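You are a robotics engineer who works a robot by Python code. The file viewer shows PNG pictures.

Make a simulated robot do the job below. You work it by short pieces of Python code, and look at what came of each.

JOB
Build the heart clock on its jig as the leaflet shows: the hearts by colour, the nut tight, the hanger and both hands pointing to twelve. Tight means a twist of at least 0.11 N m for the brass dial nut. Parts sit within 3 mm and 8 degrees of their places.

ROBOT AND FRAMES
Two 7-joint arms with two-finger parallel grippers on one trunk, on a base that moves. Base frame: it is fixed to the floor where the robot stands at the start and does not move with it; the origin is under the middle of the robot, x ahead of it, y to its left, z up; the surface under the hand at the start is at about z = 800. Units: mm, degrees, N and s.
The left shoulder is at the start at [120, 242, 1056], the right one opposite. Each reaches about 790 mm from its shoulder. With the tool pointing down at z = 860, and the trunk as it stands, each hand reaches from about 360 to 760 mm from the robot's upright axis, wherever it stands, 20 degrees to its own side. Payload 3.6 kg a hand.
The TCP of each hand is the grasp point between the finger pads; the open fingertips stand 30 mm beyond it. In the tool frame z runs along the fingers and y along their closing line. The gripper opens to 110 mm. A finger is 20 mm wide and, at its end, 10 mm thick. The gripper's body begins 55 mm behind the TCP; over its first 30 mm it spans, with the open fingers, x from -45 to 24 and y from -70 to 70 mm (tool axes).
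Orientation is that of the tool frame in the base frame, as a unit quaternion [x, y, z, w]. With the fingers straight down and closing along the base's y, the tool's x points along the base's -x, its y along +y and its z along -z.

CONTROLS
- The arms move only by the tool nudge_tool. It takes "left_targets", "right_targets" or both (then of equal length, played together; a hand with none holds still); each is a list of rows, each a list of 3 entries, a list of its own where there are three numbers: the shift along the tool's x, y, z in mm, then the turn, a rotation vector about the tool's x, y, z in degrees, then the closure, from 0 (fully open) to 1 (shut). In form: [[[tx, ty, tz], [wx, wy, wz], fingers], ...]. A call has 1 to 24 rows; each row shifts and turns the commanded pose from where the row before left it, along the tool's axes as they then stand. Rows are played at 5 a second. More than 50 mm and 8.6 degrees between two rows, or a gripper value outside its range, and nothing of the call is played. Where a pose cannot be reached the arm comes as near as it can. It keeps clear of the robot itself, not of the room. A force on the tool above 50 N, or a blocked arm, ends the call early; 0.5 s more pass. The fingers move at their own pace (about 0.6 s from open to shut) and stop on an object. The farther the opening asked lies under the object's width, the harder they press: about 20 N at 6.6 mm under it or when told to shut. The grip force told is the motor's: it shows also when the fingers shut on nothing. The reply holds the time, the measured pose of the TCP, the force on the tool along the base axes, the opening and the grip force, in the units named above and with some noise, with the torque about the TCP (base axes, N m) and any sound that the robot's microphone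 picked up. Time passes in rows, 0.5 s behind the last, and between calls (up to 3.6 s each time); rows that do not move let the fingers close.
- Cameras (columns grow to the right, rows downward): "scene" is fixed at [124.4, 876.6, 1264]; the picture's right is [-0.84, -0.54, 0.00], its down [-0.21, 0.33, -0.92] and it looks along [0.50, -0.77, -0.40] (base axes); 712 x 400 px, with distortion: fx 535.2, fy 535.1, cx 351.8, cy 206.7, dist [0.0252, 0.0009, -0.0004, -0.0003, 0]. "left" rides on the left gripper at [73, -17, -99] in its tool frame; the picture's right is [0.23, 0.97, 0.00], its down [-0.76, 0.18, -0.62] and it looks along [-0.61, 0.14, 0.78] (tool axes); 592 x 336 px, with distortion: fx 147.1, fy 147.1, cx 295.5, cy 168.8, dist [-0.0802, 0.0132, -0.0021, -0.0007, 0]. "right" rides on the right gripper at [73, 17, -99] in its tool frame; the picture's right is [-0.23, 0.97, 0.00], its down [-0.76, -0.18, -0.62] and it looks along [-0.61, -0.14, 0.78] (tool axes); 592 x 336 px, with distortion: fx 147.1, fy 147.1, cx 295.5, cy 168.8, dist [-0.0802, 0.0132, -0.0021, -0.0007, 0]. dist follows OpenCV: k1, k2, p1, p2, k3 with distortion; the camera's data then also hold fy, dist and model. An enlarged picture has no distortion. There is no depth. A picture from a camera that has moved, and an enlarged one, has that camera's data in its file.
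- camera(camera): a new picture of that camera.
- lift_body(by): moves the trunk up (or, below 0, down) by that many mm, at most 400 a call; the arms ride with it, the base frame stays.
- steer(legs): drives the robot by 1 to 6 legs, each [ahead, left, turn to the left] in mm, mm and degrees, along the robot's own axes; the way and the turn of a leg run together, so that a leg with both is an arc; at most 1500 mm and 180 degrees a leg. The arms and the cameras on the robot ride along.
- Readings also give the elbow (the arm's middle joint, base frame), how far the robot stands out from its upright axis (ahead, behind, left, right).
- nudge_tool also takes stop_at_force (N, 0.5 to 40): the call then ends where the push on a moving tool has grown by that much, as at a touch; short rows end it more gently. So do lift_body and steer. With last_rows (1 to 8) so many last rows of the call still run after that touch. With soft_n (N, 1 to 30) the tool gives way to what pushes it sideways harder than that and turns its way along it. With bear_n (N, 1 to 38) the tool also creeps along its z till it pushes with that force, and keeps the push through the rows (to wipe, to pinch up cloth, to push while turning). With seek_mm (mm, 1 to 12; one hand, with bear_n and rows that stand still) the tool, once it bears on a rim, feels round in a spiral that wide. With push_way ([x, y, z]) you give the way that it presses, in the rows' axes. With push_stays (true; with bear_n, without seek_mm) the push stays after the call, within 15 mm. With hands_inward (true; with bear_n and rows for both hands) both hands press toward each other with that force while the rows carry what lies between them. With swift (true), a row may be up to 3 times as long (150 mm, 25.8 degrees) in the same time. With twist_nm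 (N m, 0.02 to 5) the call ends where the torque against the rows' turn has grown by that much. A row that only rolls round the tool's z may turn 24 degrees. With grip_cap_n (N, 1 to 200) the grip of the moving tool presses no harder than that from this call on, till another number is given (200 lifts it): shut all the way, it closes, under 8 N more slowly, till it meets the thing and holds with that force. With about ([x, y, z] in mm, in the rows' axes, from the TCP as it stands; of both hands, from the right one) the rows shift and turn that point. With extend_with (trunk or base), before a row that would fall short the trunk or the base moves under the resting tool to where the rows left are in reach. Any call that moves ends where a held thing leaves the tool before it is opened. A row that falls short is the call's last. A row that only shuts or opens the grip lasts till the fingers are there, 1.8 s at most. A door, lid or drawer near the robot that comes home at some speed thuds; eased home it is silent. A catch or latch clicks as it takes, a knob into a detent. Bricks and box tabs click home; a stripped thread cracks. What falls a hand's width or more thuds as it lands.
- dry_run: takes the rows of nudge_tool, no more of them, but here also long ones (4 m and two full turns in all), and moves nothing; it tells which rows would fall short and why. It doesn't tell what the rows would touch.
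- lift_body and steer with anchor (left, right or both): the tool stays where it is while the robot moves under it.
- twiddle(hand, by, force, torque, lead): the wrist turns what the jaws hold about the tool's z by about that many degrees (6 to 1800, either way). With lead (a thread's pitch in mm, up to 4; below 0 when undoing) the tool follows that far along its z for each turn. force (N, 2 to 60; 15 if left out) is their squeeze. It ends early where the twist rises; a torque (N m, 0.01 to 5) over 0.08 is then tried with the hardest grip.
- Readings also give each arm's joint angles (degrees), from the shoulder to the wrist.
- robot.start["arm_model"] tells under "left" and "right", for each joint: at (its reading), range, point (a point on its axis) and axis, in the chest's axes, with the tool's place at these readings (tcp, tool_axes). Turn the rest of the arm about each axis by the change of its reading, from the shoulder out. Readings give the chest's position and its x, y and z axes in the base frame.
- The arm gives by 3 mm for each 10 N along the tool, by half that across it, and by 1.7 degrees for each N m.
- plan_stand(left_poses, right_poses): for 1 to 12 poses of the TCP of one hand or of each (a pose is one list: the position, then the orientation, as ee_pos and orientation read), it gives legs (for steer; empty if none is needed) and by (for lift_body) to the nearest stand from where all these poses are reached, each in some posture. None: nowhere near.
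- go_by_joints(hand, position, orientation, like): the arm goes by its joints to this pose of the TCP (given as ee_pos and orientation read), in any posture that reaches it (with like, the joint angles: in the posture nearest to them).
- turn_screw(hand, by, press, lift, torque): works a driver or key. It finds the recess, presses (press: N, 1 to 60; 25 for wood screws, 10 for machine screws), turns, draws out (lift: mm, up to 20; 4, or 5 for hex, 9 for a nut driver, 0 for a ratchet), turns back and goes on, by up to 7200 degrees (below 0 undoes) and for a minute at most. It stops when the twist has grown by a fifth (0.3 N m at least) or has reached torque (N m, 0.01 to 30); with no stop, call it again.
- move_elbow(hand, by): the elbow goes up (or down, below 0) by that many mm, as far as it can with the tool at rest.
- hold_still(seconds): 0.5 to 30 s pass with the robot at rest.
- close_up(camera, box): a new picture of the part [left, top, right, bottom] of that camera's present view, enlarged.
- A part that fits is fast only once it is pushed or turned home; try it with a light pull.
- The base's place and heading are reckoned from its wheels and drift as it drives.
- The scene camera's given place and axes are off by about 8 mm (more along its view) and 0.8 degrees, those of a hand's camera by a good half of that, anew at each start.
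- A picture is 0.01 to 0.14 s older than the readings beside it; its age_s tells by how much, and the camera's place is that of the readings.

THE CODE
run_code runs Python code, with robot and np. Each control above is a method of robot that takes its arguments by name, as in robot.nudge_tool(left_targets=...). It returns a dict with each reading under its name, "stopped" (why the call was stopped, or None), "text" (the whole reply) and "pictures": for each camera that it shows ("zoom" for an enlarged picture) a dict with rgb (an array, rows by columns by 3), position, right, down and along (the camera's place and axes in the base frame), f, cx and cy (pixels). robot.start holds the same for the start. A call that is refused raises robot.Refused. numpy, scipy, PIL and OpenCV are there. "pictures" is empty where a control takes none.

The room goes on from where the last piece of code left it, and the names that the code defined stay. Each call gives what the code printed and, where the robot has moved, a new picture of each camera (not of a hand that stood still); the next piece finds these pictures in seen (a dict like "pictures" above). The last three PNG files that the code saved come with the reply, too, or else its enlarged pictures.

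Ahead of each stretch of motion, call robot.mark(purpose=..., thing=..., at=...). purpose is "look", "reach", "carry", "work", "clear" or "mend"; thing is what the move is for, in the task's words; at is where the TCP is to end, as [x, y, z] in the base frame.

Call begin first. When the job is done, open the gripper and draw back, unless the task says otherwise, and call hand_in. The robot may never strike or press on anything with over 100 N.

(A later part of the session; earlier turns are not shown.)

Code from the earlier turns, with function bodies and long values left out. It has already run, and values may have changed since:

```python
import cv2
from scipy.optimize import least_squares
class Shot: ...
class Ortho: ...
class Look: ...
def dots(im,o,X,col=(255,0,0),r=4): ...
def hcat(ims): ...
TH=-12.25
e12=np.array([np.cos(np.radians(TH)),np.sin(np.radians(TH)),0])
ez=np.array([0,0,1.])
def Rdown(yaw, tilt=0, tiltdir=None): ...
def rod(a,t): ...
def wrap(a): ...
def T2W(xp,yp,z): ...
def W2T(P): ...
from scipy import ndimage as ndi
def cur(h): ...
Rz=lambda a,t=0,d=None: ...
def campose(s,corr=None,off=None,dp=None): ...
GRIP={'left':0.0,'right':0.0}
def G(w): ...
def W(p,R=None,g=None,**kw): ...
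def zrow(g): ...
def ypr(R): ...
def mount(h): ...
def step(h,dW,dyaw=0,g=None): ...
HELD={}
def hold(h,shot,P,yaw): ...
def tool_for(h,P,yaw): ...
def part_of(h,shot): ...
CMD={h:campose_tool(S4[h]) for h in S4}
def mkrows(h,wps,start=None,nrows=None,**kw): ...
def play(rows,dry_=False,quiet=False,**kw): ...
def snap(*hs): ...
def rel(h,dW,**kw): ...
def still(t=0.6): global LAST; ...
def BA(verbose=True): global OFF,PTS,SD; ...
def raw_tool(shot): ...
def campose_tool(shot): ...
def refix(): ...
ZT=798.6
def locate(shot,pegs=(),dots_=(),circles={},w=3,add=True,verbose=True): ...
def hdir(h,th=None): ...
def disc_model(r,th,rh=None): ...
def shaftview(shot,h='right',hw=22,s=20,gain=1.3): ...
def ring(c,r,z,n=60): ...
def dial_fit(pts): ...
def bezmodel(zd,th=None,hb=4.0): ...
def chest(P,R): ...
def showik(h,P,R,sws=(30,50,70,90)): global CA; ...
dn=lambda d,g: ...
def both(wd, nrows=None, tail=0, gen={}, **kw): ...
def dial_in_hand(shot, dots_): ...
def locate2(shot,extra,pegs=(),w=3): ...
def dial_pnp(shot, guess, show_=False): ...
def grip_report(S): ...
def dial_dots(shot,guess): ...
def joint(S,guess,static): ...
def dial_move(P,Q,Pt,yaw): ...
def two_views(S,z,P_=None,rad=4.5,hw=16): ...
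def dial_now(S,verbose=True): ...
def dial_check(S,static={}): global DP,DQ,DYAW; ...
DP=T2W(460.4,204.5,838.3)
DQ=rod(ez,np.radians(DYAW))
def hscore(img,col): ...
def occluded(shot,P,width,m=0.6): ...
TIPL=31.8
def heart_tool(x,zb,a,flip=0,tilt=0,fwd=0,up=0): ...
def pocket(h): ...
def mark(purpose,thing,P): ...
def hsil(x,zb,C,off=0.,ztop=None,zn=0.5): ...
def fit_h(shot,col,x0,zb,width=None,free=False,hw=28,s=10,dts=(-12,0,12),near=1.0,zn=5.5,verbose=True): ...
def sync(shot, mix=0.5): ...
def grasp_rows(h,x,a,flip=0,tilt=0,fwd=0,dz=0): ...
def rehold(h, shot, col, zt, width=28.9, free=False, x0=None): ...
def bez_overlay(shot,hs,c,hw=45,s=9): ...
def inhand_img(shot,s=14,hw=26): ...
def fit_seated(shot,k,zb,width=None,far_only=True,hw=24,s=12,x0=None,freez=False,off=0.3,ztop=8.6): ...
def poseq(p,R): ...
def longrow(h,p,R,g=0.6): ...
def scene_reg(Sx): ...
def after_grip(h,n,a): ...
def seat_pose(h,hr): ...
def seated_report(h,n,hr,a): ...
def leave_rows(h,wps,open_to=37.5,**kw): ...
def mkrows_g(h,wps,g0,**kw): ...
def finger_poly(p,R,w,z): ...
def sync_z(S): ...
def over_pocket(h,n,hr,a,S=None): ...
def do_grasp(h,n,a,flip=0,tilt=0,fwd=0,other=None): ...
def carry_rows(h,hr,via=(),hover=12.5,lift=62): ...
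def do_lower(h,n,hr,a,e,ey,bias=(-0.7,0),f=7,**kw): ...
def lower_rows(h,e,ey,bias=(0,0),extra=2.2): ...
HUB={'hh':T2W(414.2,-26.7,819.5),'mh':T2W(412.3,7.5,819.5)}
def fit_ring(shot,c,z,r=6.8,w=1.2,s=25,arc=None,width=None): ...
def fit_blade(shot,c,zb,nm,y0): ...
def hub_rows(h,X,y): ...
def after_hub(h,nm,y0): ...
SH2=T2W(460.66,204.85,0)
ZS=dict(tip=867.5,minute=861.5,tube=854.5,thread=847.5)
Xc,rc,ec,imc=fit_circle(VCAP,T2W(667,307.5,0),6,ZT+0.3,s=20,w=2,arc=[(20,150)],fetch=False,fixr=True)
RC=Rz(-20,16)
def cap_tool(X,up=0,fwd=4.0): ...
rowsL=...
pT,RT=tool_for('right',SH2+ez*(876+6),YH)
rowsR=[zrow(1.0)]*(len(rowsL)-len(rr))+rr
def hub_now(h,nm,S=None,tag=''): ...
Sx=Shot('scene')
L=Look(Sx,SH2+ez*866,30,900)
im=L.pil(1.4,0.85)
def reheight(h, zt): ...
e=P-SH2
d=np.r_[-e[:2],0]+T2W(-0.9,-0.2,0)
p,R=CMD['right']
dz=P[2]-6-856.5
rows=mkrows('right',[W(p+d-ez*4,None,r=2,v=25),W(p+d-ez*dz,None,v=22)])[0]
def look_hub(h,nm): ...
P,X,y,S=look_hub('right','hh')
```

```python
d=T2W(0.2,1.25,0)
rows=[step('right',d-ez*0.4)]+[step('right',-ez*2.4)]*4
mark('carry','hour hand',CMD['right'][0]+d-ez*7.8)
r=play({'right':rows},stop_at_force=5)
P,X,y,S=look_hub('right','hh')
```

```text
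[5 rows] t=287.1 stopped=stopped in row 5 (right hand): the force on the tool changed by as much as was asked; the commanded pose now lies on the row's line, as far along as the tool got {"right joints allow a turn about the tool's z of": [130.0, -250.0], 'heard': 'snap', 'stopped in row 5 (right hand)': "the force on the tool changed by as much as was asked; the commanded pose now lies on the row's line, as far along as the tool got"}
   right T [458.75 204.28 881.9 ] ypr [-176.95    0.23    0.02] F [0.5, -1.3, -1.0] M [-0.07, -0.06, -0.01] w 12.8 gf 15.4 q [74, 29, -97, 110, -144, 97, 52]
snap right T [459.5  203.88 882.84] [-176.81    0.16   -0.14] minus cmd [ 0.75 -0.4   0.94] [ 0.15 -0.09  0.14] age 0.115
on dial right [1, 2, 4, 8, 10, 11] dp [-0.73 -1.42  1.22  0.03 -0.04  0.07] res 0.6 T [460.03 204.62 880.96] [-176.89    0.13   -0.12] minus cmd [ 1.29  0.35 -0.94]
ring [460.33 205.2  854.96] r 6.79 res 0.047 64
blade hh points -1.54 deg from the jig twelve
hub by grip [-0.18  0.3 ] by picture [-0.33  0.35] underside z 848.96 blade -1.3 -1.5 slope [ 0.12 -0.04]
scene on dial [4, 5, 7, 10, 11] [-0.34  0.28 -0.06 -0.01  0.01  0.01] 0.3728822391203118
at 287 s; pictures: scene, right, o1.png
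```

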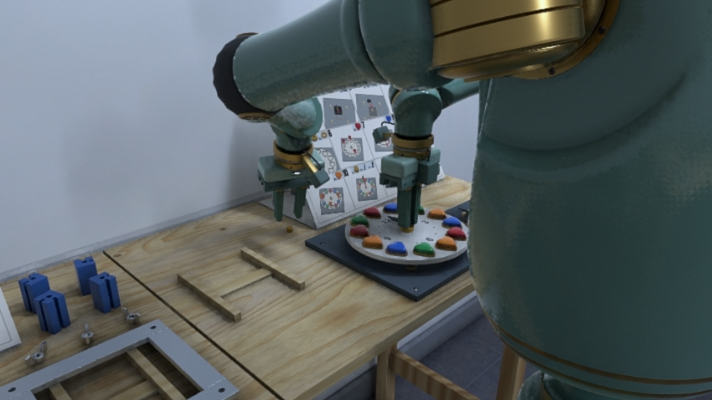

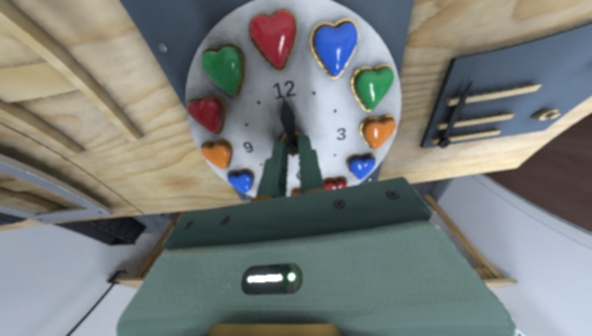

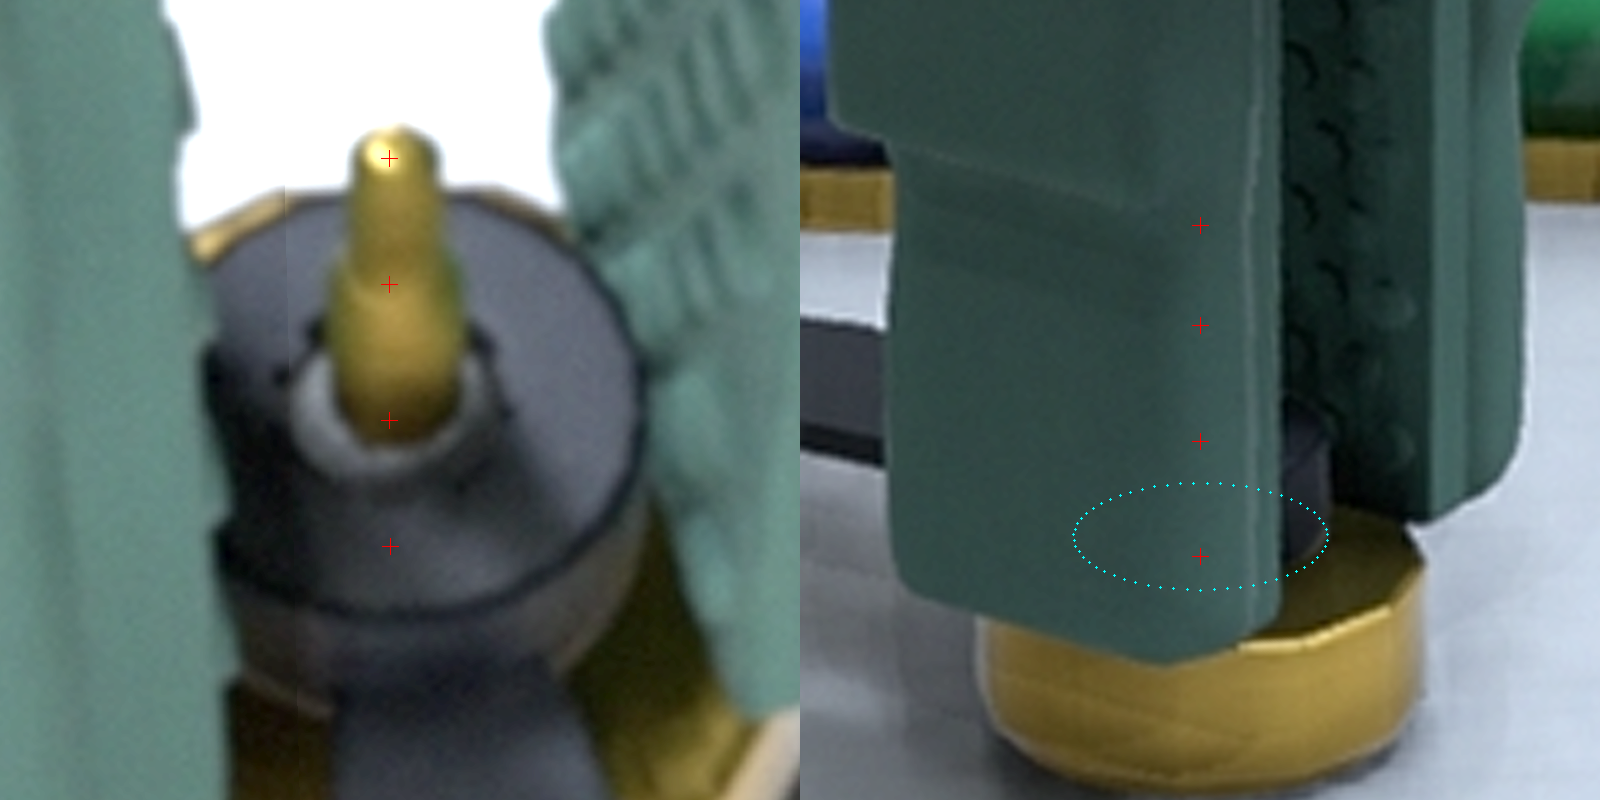

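```python
mark('work','hour hand',cur('right')[0]+ez*0.5)
g=GRIP['right']
r=play({'right':[step('right',ez*1.2),zrow(g),zrow(g)]})
print([l for l in r['text'].split('\n') if l.startswith(('right_force','right_mean','heard','stopped'))])
P,X,y,S=look_hub('right','hh')
```

```text
[3 rows] t=287.8 stopped=None {"right joints allow a turn about the tool's z of": [130.0, -250.0], 'heard': 'pop'}
   right T [459.42 204.93 882.3 ] ypr [-176.95    0.25   -0.21] F [0.5, -0.2, -0.3] M [-0.04, -0.01, 0.02] w 12.8 gf 14.9 q [74, 29, -97, 111, -144, 97, 52]
['right_force: [0.5, -0.2, -0.3]', 'right_mean force: [1.08, -0.56, 0.0]', 'heard: pop']
snap right T [460.94 204.04 883.33] [-176.94    0.23   -0.17] minus cmd [ 0.91 -0.58  1.17] [ 0.07  0.09 -0.05] age 0.124
on dial right [1, 2, 4, 8, 10, 11] dp [-0.34  0.67  1.5  -0.01 -0.07  0.09] res 0.7 T [459.56 204.78 882.6 ] [-177.06    0.25   -0.17] minus cmd [-0.47  0.16  0.44]
ring [459.92 205.34 856.6 ] r 6.71 res 0.04 73
blade hh points -1.6 deg from the jig twelve
hub by grip [-0.7   0.48] by picture [-0.74  0.49] underside z 850.6 blade -1.5 -1.6 slope [0. 0.]
scene on dial [4, 5, 7, 10, 11] [-0.75  0.21 -0.07 -0.    0.03  0.07] 1.14201912460192
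at 288 s; pictures: scene, o1.png
```

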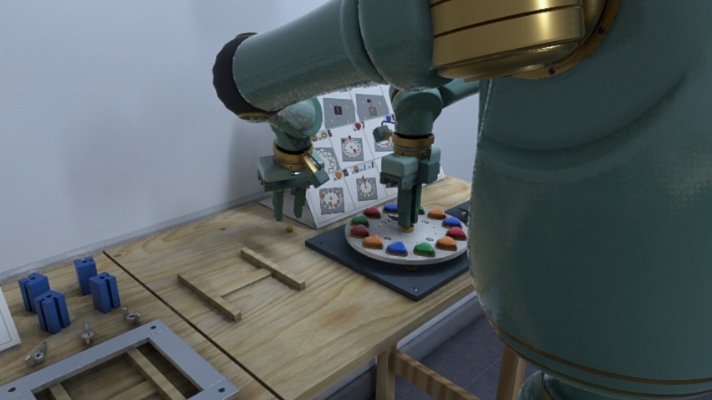

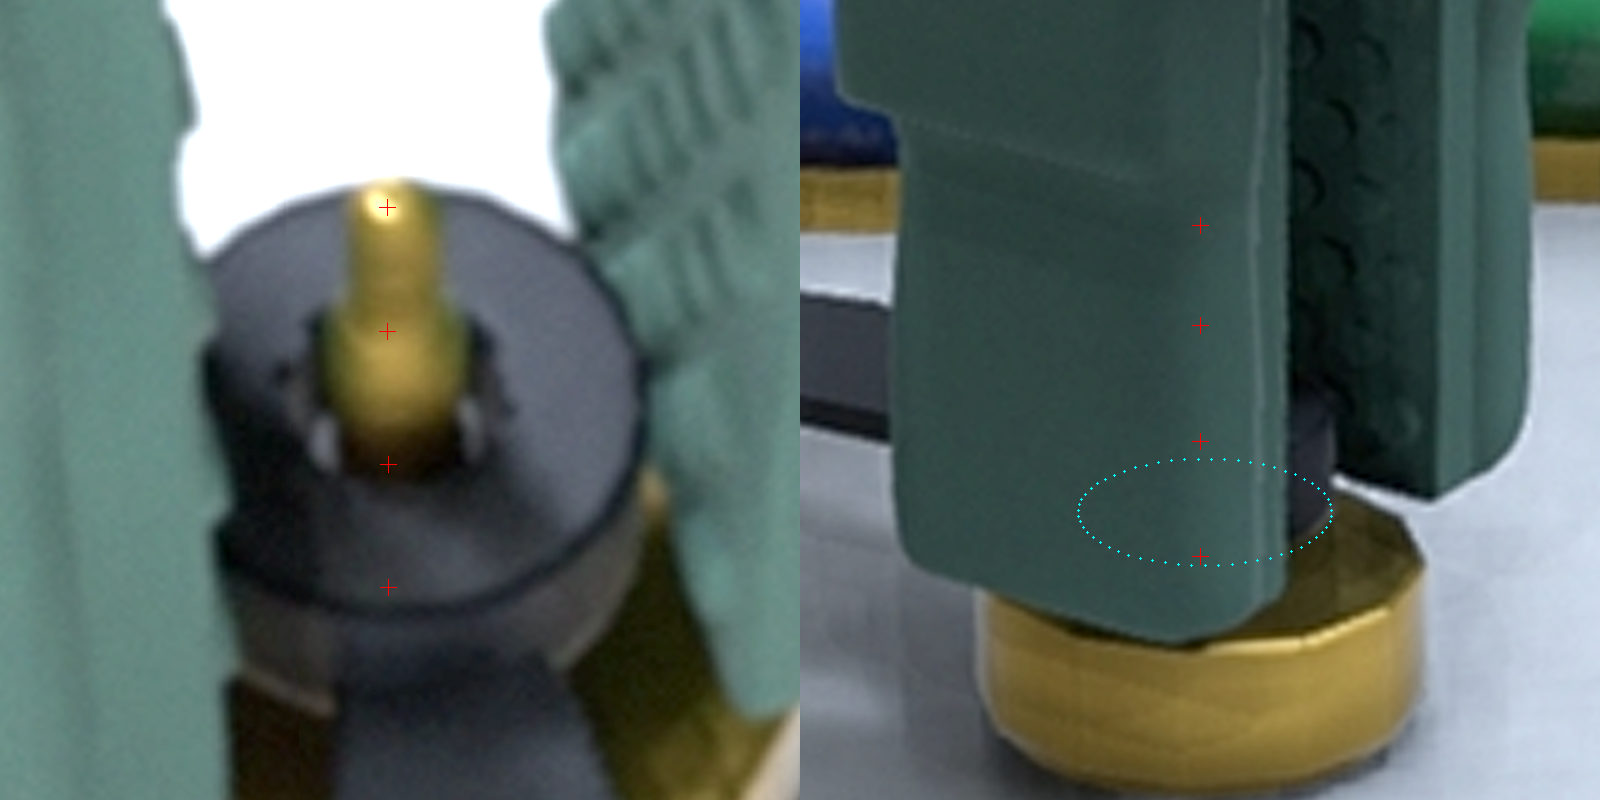

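```python
mark('work','hour hand',CMD['right'][0]-ez*1.7)
r=play({'right':[step('right',ez*3.5),step('right',ez*3.0)]})
S=snap('right'); dial_now(S); P,y,Q=part_of('right',S['right']); print('hub',W2T(P-SH2)-[0,0,6])
e=W2T(P-SH2)[:2]-np.array([-0.3,0.1])
rows=[step('right',T2W(-e[0]-0.3,-e[1],-0.6))]+[step('right',-ez*2.4)]*5
r=play({'right':rows},stop_at_force=5)
P,X,y,S=look_hub('right','hh')
```

```text
[2 rows] t=288.5 stopped=None {"right joints allow a turn about the tool's z of": [130.0, -250.0]}
   right T [459.15 203.34 889.5 ] ypr [-176.95    0.25   -0.21] F [0.7, 0.1, -1.1] M [0.03, 0.02, 0.01] w 12.8 gf 15.7 q [75, 30, -96, 111, -143, 98, 52]
snap right T [459.42 203.25 889.85] [-176.89    0.25   -0.18] minus cmd [-0.14 -1.54  0.75] [ 0.01 -0.    0.17] age 0.123
on dial right [1, 2, 4, 8, 10, 11] dp [-0.84 -0.94  1.39  0.02 -0.1   0.15] res 0.6 T [459.5  204.31 888.16] [-177.07    0.23   -0.16] minus cmd [-0.07 -0.48 -0.94]
hub [ -0.76  -0.   856.16]
[6 rows] t=290.2 stopped=stopped in row 6 (right hand): the force on the tool changed by as much as was asked; the commanded pose now lies on the row's line, as far along as the tool got {"right joints allow a turn about the tool's z of": [130.0, -250.0], 'heard': 'snap', 'stopped in row 6 (right hand)': "the force on the tool changed by as much as was asked; the commanded pose now lies on the row's line, as far along as the tool got"}
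   right T [460.09 204.67 881.4 ] ypr [-176.95    0.24   -0.1 ] F [-0.7, 0.3, -1.1] M [0.0, -0.01, -0.06] w 12.8 gf 15.5 q [74, 29, -97, 110, -144, 97, 52]
snap right T [462.27 203.35 882.12] [-176.86    0.13   -0.26] minus cmd [ 2.18 -1.32  0.72] [ 0.15 -0.14  0.08] age 0.124
on dial right [1, 2, 4, 8, 10, 11] dp [-0.63  1.02  2.43 -0.06 -0.09  0.23] res 0.6 T [460.03 204.57 880.93] [-177.1     0.2    -0.21] minus cmd [-0.06 -0.1  -0.47]
ring [460.33 205.2  854.93] r 6.79 res 0.038 68
blade hh points -1.79 deg from the jig twelve
hub by grip [-0.21  0.28] by picture [-0.33  0.35] underside z 848.93 blade -1.5 -1.8 slope [0.04 0.04]
scene on dial [4, 5, 7, 10, 11] [-0.72  0.35 -0.23 -0.01  0.03  0.08] 1.1197838507749636
at 290 s; pictures: scene, o1.png
```

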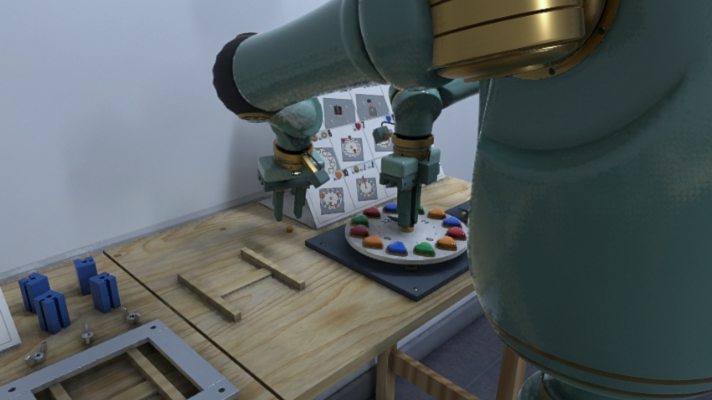

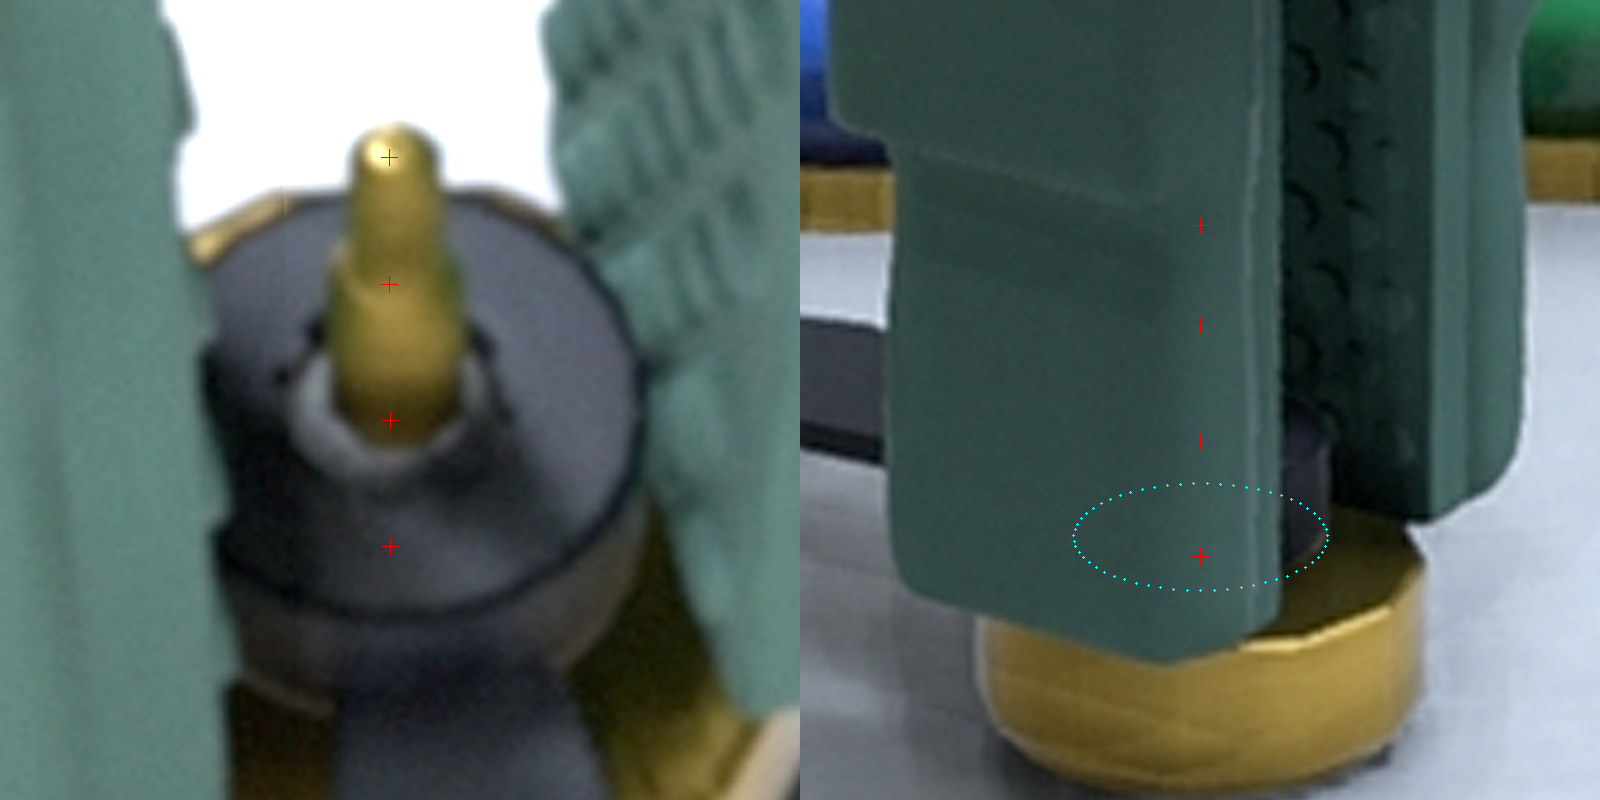

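```python
r=still(1.0); print([l for l in r['text'].split('\n') if l.startswith(('right_force','right_mean','heard','stopped'))])
S=snap('right'); Sx=Shot('scene')
S2={'right':S['right'],'scene':Sx}
Pd,Qd=joint(S2,(DP,DQ),{})
```

```text
still t 291.2 {'left': (array([663.12, 307.5 , 856.6 ]), [-0.5, 0.0, 0.6]), 'right': (array([460.09, 204.67, 881.4 ]), [-0.6, 0.4, -1.8])} [179.7, 258.2, 1242.1]
['right_force: [-0.6, 0.4, -1.8]', 'right_mean force: [-0.82, 0.36, -1.75]']
snap right T [462.32 203.42 882.14] [-176.87    0.15   -0.28] minus cmd [ 2.29 -1.16  1.21] [ 0.07 -0.07  0.23] age 0.122
{'right': 6, 'scene': 5} maxres 0.6 dial [462.48 203.33 839.34] +- [0.78 0.82 0.78] off [ 1.58 -1.02 30.34] yaw -1.22 slope x,y (T) [0.08 0.08] [array([ 0.06,  0.05,  0.3 , -0.01,  0.01,  0.  ]), array([-0.18, -0.24,  0.06,  0.06, -0.05,  0.01])]
at 291 s; pictures: scene, 1805_zoom.png, 1806_zoom.png, 1807_zoom.png
```

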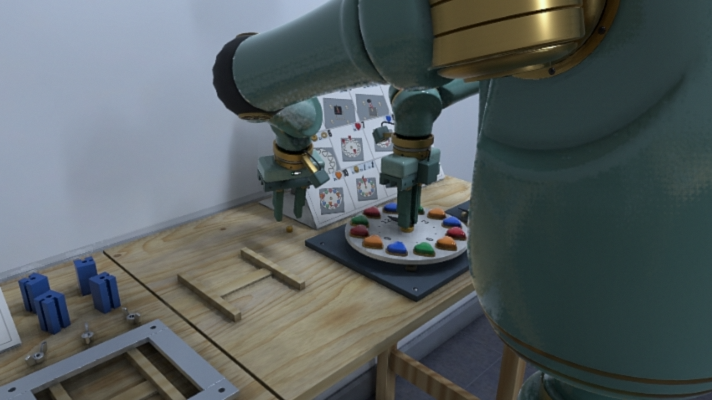

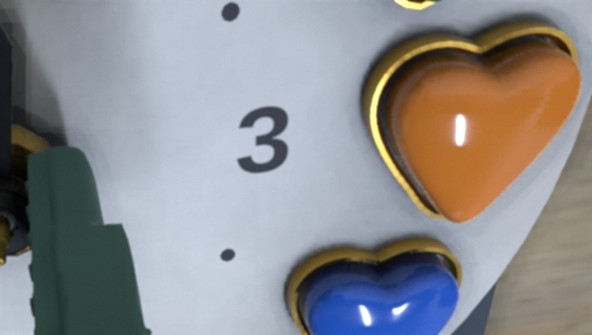

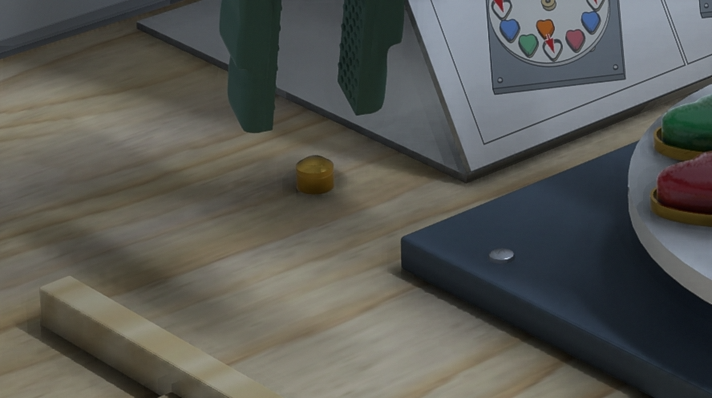

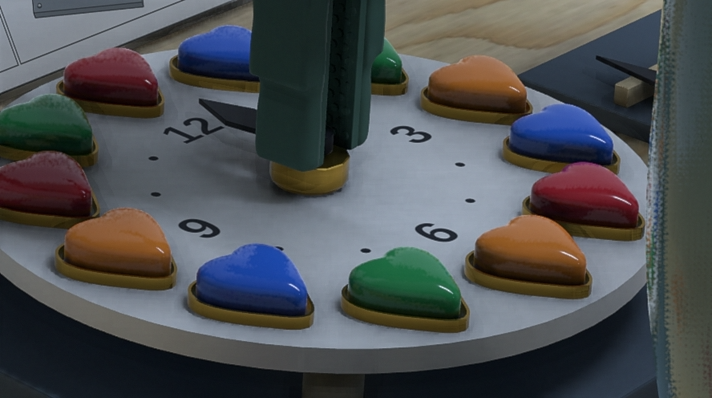

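```python
DYAW=TH-1.2; DQ=rod(ez,np.radians(DYAW))
S=snap('right'); dial_now(S); sync(S['right']); HELD_HH=HELD['right']
p0=CMD['right'][0]
pH=HUB['mh']+ez*(8+TIPL); RH=Rz(-180.0)
mark('clear','hour hand',p0+ez*32)
r=play({'right':[zrow(G(23))]}); print([l for l in r['text'].split('\n') if l.startswith('heard')])
rowsR=mkrows('right',[W(p0+ez*36,None,G(24),r=10),W(T2W(430,80,912),RH,G(24),r=70),W(pH+T2W(3,12,22),RH,G(24),r=18),W(pH,RH,G(24),v=90)])[0]
r=play({'right':rowsR},dry_=True)
if 'every row' in r['text']:
    mark('reach','minute hand',pH-ez*13)
    r=play({'right':rowsR})
    VD=snap('right')
    Xm,rm,im=fit_ring(VD['right'],HUB['mh'],819.5,width=24,w=2.2); ym,im2=fit_blade(VD['right'],Xm,814.8,'mh',TH-0.3); hcat([im,im2]).save('o1.png')
    Sx=Shot('scene'); scene_reg(Sx)
    L=Look(Sx,SH2+ez*853+e12*12,36,1100,asp=0.7); im2=L.pil(1.4,0.85); dots(im2,L,[SH2+ez*zz for zz in ZS.values()],r=8); dots(im2,L,ring(SH2,7,848.5),(0,255,255),1); dots(im2,L,ring(SH2,7,854.5),(0,255,255),1); im2.save('o2.png')
```

```text
snap right T [462.31 203.43 882.14] [-176.87    0.15   -0.28] minus cmd [ 2.27 -1.15  1.2 ] [ 0.06 -0.06  0.23] age 0.122
on dial right [1, 2, 4, 8, 10, 11] dp [-0.71  1.03  2.48 -0.06  0.01  0.  ] res 0.6 T [460.01 204.53 880.92] [-176.87    0.2    -0.28] minus cmd [-0.02 -0.04 -0.01]
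[1 rows] t=291.7 stopped=None {"right joints allow a turn about the tool's z of": [130.0, -250.0]}
   right T [459.51 204.03 882.4 ] ypr [-176.72   -0.12    0.11] F [-0.2, 0.0, 0.4] M [-0.05, -0.02, -0.03] w 23.2 gf 0.0 q [74, 29, -97, 111, -144, 97, 52]
[]
10 rows: every row is in reach
[10 rows] t=294.0 stopped=None {"right joints allow a turn about the tool's z of": [140.0, -230.0]}
   right T [410.71   8.05 859.3 ] ypr [-179.37   -0.13    0.1 ] F [0.1, 0.1, 0.5] M [-0.01, 0.02, 0.06] w 23.2 gf 0.1 q [68, 66, -99, 125, -144, 82, 42]
snap right T [411.37   7.66 859.75] [-179.6     0.      0.07] minus cmd [-0.93  0.16  0.45] [-0.07  0.02  0.4 ] age 0.115
ring [412.19   7.12 819.5 ] r 6.67 res 0.043 111
blade mh points -0.37 deg from the jig twelve
scene on dial [2, 4, 5, 7, 10, 11] [-0.3   0.43 -0.39 -0.01  0.01  0.01] 0.22771606695566604
at 294 s; pictures: scene, right, o1.png, o2.png
```

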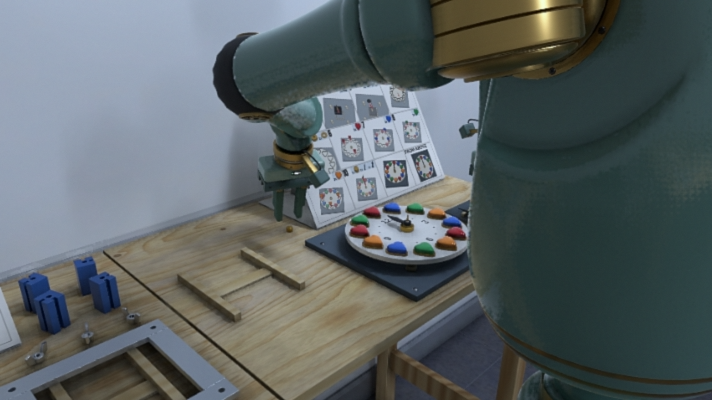

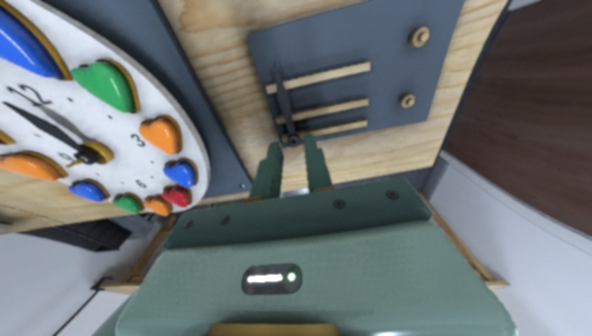

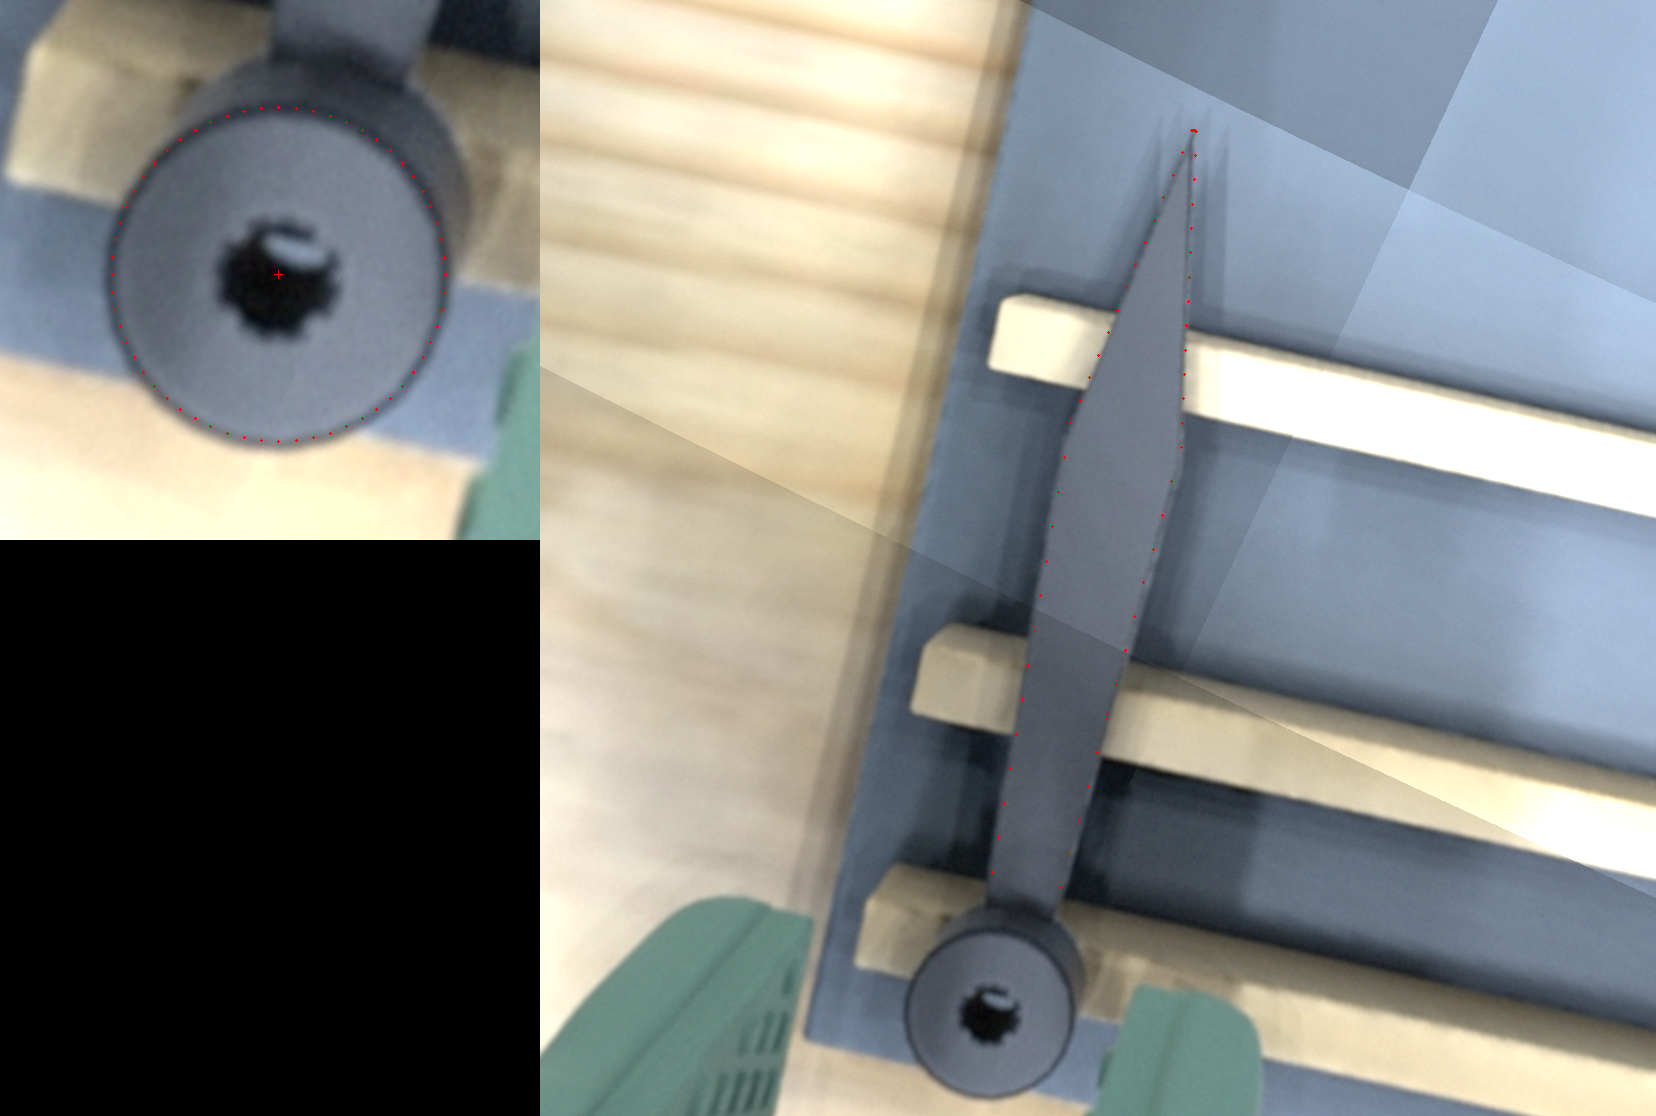

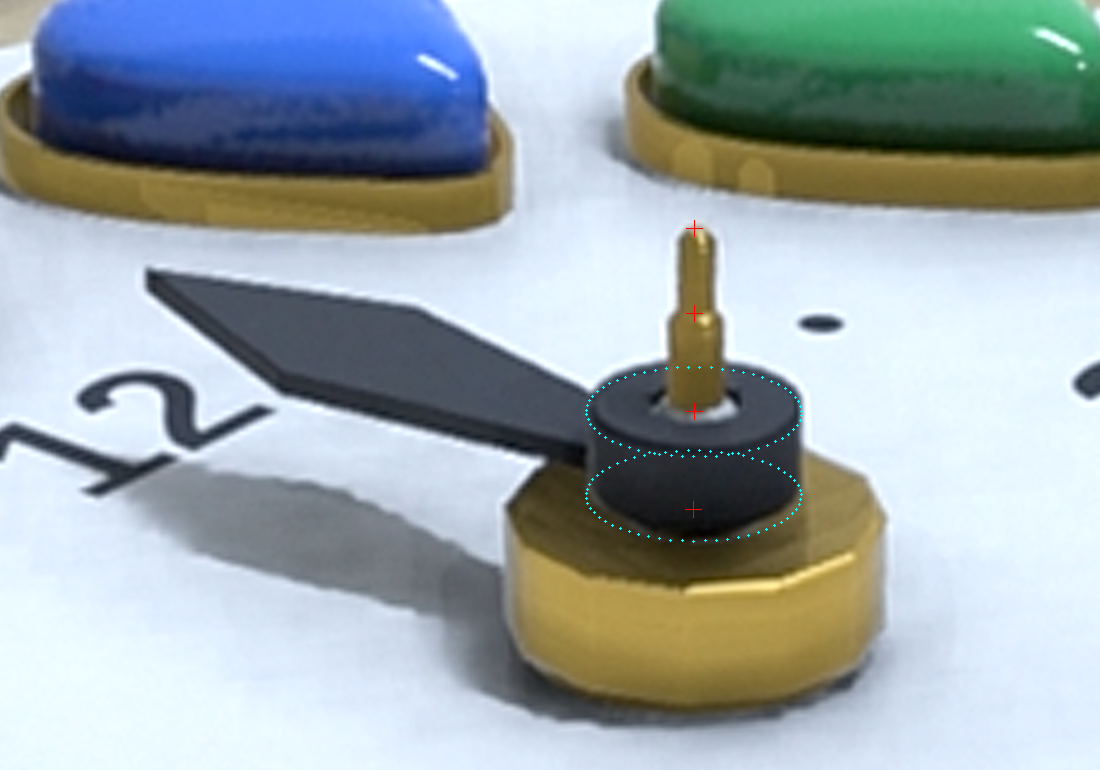

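```python
sync_z(VD['right'])
def hub_rows(h,X,y,up=1.6):
    R=Rdown(y+180); p=np.r_[X[:2],813.5+up+TIPL]
    return mkrows(h,[W(p+ez*8,R,G(23),r=5),W(p,R,G(22),v=40)])[0]+[zrow(G(22)),zrow(1.0)],p
rowsR,pr=hub_rows('right',Xm+T2W(-0.5,0,0),ym)
mark('reach','minute hand',pr)
r=play({'right':rowsR}); chainR=CMD['right']
im3,VE=after_hub('right','mh',TH-0.4); im3.save('o1.png')
VF=snap('left')
o=Ortho(VF['left'],ZT,Xc[:2],18,25); im=o.pil(5,1.6,0.8)
for z in (0,8): dots(im,o,ring(Xc,6,ZT+z),(255,0,0),1)
im.save('o2.png')
```

```text
[5 rows] t=295.4 stopped=None {"right joints allow a turn about the tool's z of": [150.0, -230.0]}
   right T [412.7    5.93 848.6 ] ypr [179.48  -0.01   0.11] F [0.1, -0.3, -0.7] M [0.02, 0.01, 0.0] w 12.9 gf 20.0 q [67, 65, -99, 123, -144, 81, 43]
snap right T [413.7    6.12 847.6 ] [179.36   0.03   0.04] minus cmd [ 2.  -1.   0.7] [-0.03  0.04 -0.27] age 0.113
ring [413.05   6.46 819.  ] r 6.77 res 0.035 77
blade mh points 0.66 deg from the jig twelve
held right [-0.63 -0.35 28.6 ]
snap left T [663.07 306.53 857.19] [-20.12  15.99   0.09] minus cmd [-0.84 -1.41  1.96] [ 0.08 -0.04 -0.09] age 0.114
at 295 s; pictures: scene, right, o1.png, o2.png
```

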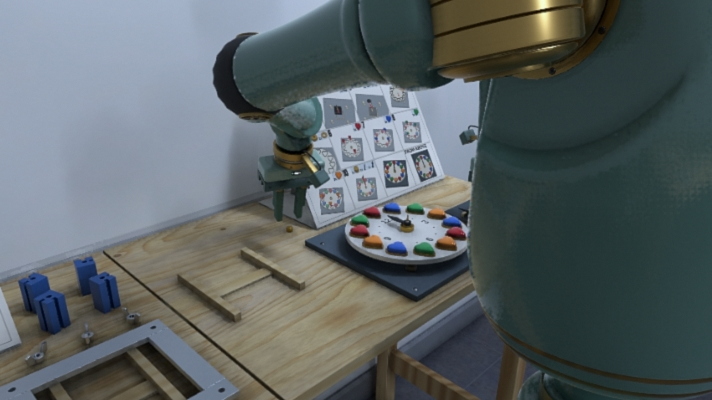

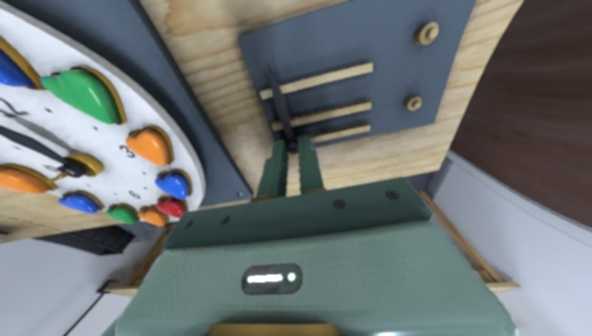

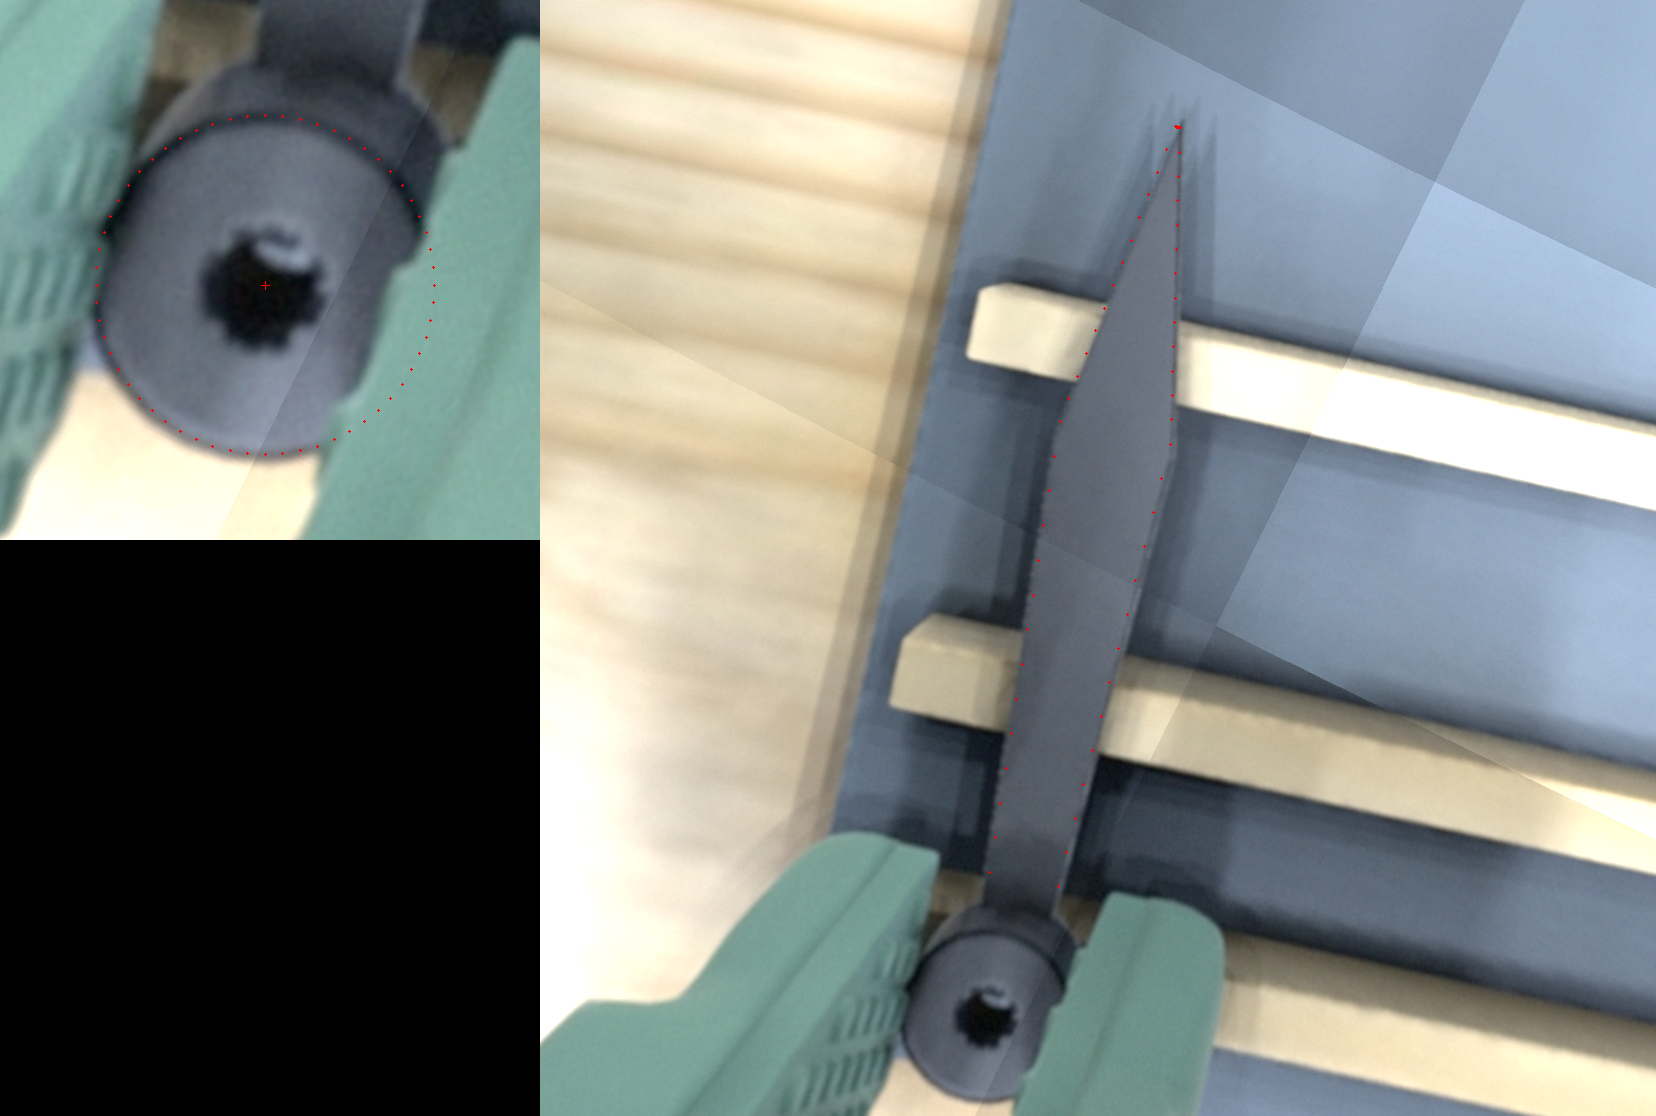

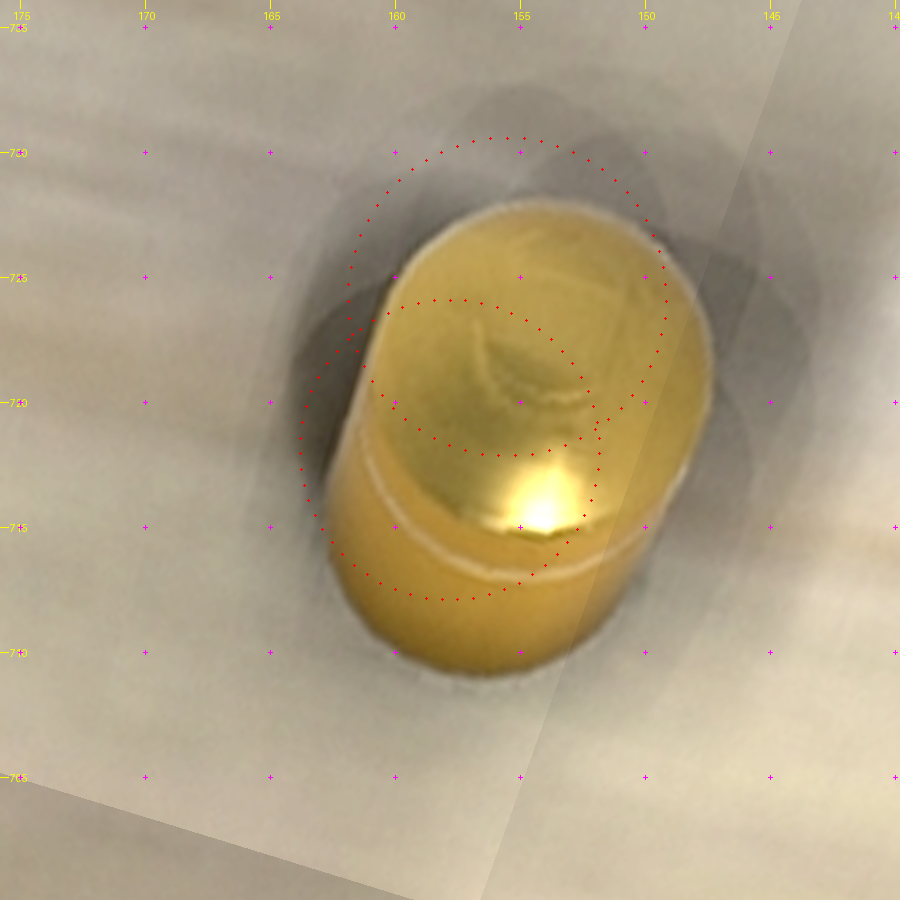

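```python
CAPR=6.25; CAPH=8.0
def fit_cap(shot,c,zb,width=None,free=False,ws=(3.0,1.0,0.5)):
    o=Ortho(shot,zb+4,c[:2],15,22); C=campose(shot)[0]; img=cv2.GaussianBlur(o.img.astype(float),(0,0),1.8)
    a=np.radians(np.arange(0,360,3.)); N=np.c_[np.cos(a),np.sin(a)]; v=(C-c)[:2]; f=N@v/np.linalg.norm(v); x=np.r_[c[:2],CAPR,CAPH]
    mp=lambda x:np.c_[x[:2]+x[2]*N,np.where(f>0,zb+0.2,zb+x[3])]
    for ww in ws:
        P=mp(x); w=np.ones(len(a)) if width is None else 1.*~occluded(shot,P,width,m=0.3); t=np.arange(-ww,ww+1e-6,0.04); uv=o.uv(P[:,None,:]+t[None,:,None]*np.c_[N,np.zeros(len(N))][:,None,:])
        val=np.stack([ndi.map_coordinates(img[...,k],[uv[...,1],uv[...,0]],order=3,mode='nearest') for k in range(3)],-1)
        d=-np.gradient(val[...,0]-val[...,2],0.04,axis=1); k=d.argmax(1); st=np.clip(d.max(1),0,None); st[(k==0)|(k==len(t)-1)]=0
        w=w*np.clip(st/(np.percentile(st[w>0],35)+1e-9),0,1); D=P+t[k][:,None]*np.c_[N,np.zeros(len(N))]-C
        def r2(y):
            Pm=mp(y); Q=C+D*((Pm[:,2]-C[2])/D[:,2])[:,None]; return np.r_[((Q-Pm)[:,:2]*N).sum(1)*w,(y[2]-CAPR)*(0.05 if free else 3),(y[3]-CAPH)*(0.02 if free else 3)]
        ff=least_squares(r2,x,loss='soft_l1',f_scale=0.15); x=ff.x
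    im=o.pil(None,1.5,0.8); dots(im,o,mp(x)[w>0.2],(255,0,0),1)
    print('cap',W2T(np.r_[x[:2],zb]),'r,h',x[2:].round(2),'res',np.median(np.abs(ff.fun[:-2][w>0.3])).round(3),int((w>0.3).sum())); return np.r_[x[:2],zb],x[2:],im
Xc2,rh,im=fit_cap(VF['left'],np.r_[715.3,156.4,ZT],ZT,free=True); CAPR,CAPH=rh; im.save('o2.png')
sync_z(VF['left']); pc=cap_tool(Xc2,up=0.2)
rowsL=mkrows('left',[W(pc+ez*11,RC,G(26),r=7),W(pc,RC,G(22),v=50)])[0]+[zrow(G(22)),zrow(1.0)]
reheight('right',27.7)
CMD['right']=((campose_tool(VE)[0]+cur('right')[0]+chainR[0])/3,campose_tool(VE)[1])
YH=TH-1.0
pT,RT=tool_for('right',SH2+ez*(875+6),YH); print(W2T(pT),ypr(RT))
p1=CMD['right'][0]
rowsR=mkrows('right',[W(p1+ez*74,None,1.0,r=45),W(pT+T2W(-4,-20,15),RT,1.0,r=25),W(pT+T2W(-0.5,-1.5,0),RT,1.0,v=80)])[0]
rowsL=[zrow(GRIP['left'])]*(len(rowsR)-len(rowsL)-1)+rowsL+[zrow(1.0)]
r=play({'left':rowsL,'right':rowsR},dry_=True)
```

```text
cap [666.03 304.42 798.6 ] r,h [6.32 7.8 ] res 0.054 120
held [-0.11 -0.23 27.7 ]
[460.77 204.63 908.7 ] [177.7    0.03   0.04]
10 rows: every row is in reach
at 295 s; pictures: scene, o2.png
```

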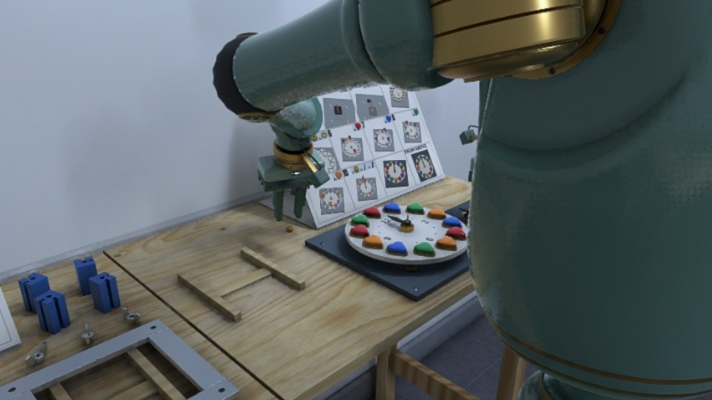

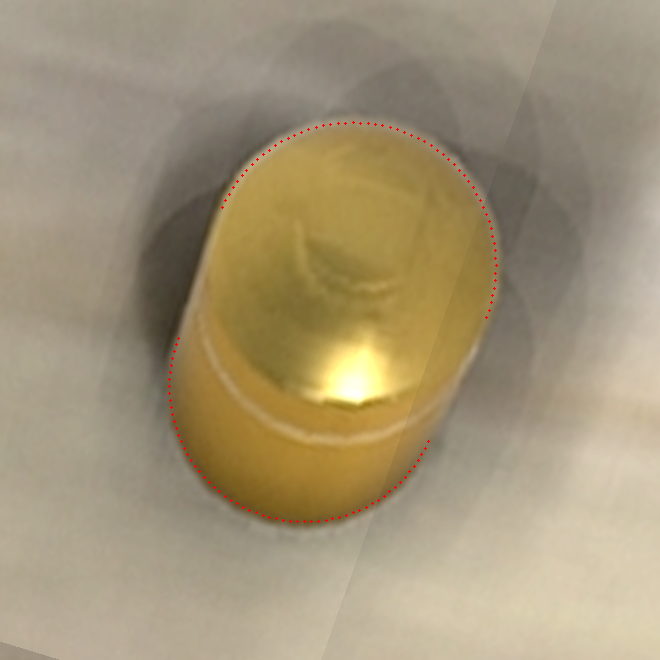

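```python
mark('carry','minute hand',pT-ez*19.5)
r=play({'left':rowsL,'right':rowsR}); chainL=CMD['left']
VG=snap('left'); p,R=campose_tool(VG['left']); dz=(p[2]-cur('left')[0][2])/2
c0=p+R@np.array([4,0,34.5]); Xc3,rh,im=fit_cap(VG['left'],np.r_[c0[:2],ZT+dz],ZT+dz,width=13,ws=(2.5,1.0,0.5)); hold('left',VG['left'],Xc3,TH-20); im.save('o3.png')
P,X,y,im,S=hub_now('right','mh'); im.save('o1.png')
Sx=Shot('scene'); scene_reg(Sx)
L=Look(Sx,SH2+ez*870,20,900); im=L.pil(1.5,0.8); dots(im,L,[SH2+ez*zz for zz in ZS.values()],r=8); dots(im,L,ring(X,7,X[2]-6),(0,255,255),1); dots(im,L,ring(X,7,X[2]),(0,255,255),1); im.save('o2.png')
```

```text
[10 rows] t=297.8 stopped=None {"left joints allow a turn about the tool's z of": [220.0, -110.0], "right joints allow a turn about the tool's z of": [130.0, -250.0]}
   left T [663.36 305.91 834.2 ] ypr [-20.16  15.76   0.15] F [0.9, -0.2, 0.7] M [0.0, -0.01, -0.03] w 11.9 gf 19.9 q [77, 2, -104, 52, 90, -64, 55]
   right T [459.09 203.63 910.1 ] ypr [177.75  -0.17   0.44] F [0.5, 0.1, -0.7] M [0.01, 0.0, 0.06] w 12.9 gf 20.1 q [76, 30, -94, 113, -144, 102, 56]
snap left T [662.96 307.44 832.72] [-20.13  15.84   0.04] minus cmd [ 1.41  1.39 -0.71] [ 0.12  0.12 -0.11] age 0.128
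cap [668.14 305.68 797.86] r,h [6.42 7.8 ] res 0.073 81
held left [ 4.26  0.11 35.03]
snap right T [459.27 204.1  908.53] [177.74  -0.19   0.38] minus cmd [-1.    0.96 -0.17] [-0.39 -0.13  0.04] age 0.127
on dial right [1, 2, 4, 8, 10, 11] dp [ 1.24  0.09 -0.91 -0.01  0.07  0.01] res 0.5 T [459.36 202.64 909.32] [177.78  -0.16   0.44] minus cmd [-0.91 -0.49  0.62]
ring [459.43 202.75 881.62] r 6.53 res 0.037 81
blade mh points -1.38 deg from the jig twelve
hub by grip [-1.33 -2.19] by picture [-1.23 -2.1 ] underside z 875.62 blade -0.9 -1.4 slope [ 0.18 -0.4 ]
scene on dial [2, 4, 5, 7, 10, 11] [-0.31  0.44 -0.38 -0.01  0.01  0.01] 0.20666108062561417
at 298 s; pictures: scene, right, left, o3.png, o1.png, o2.png
```

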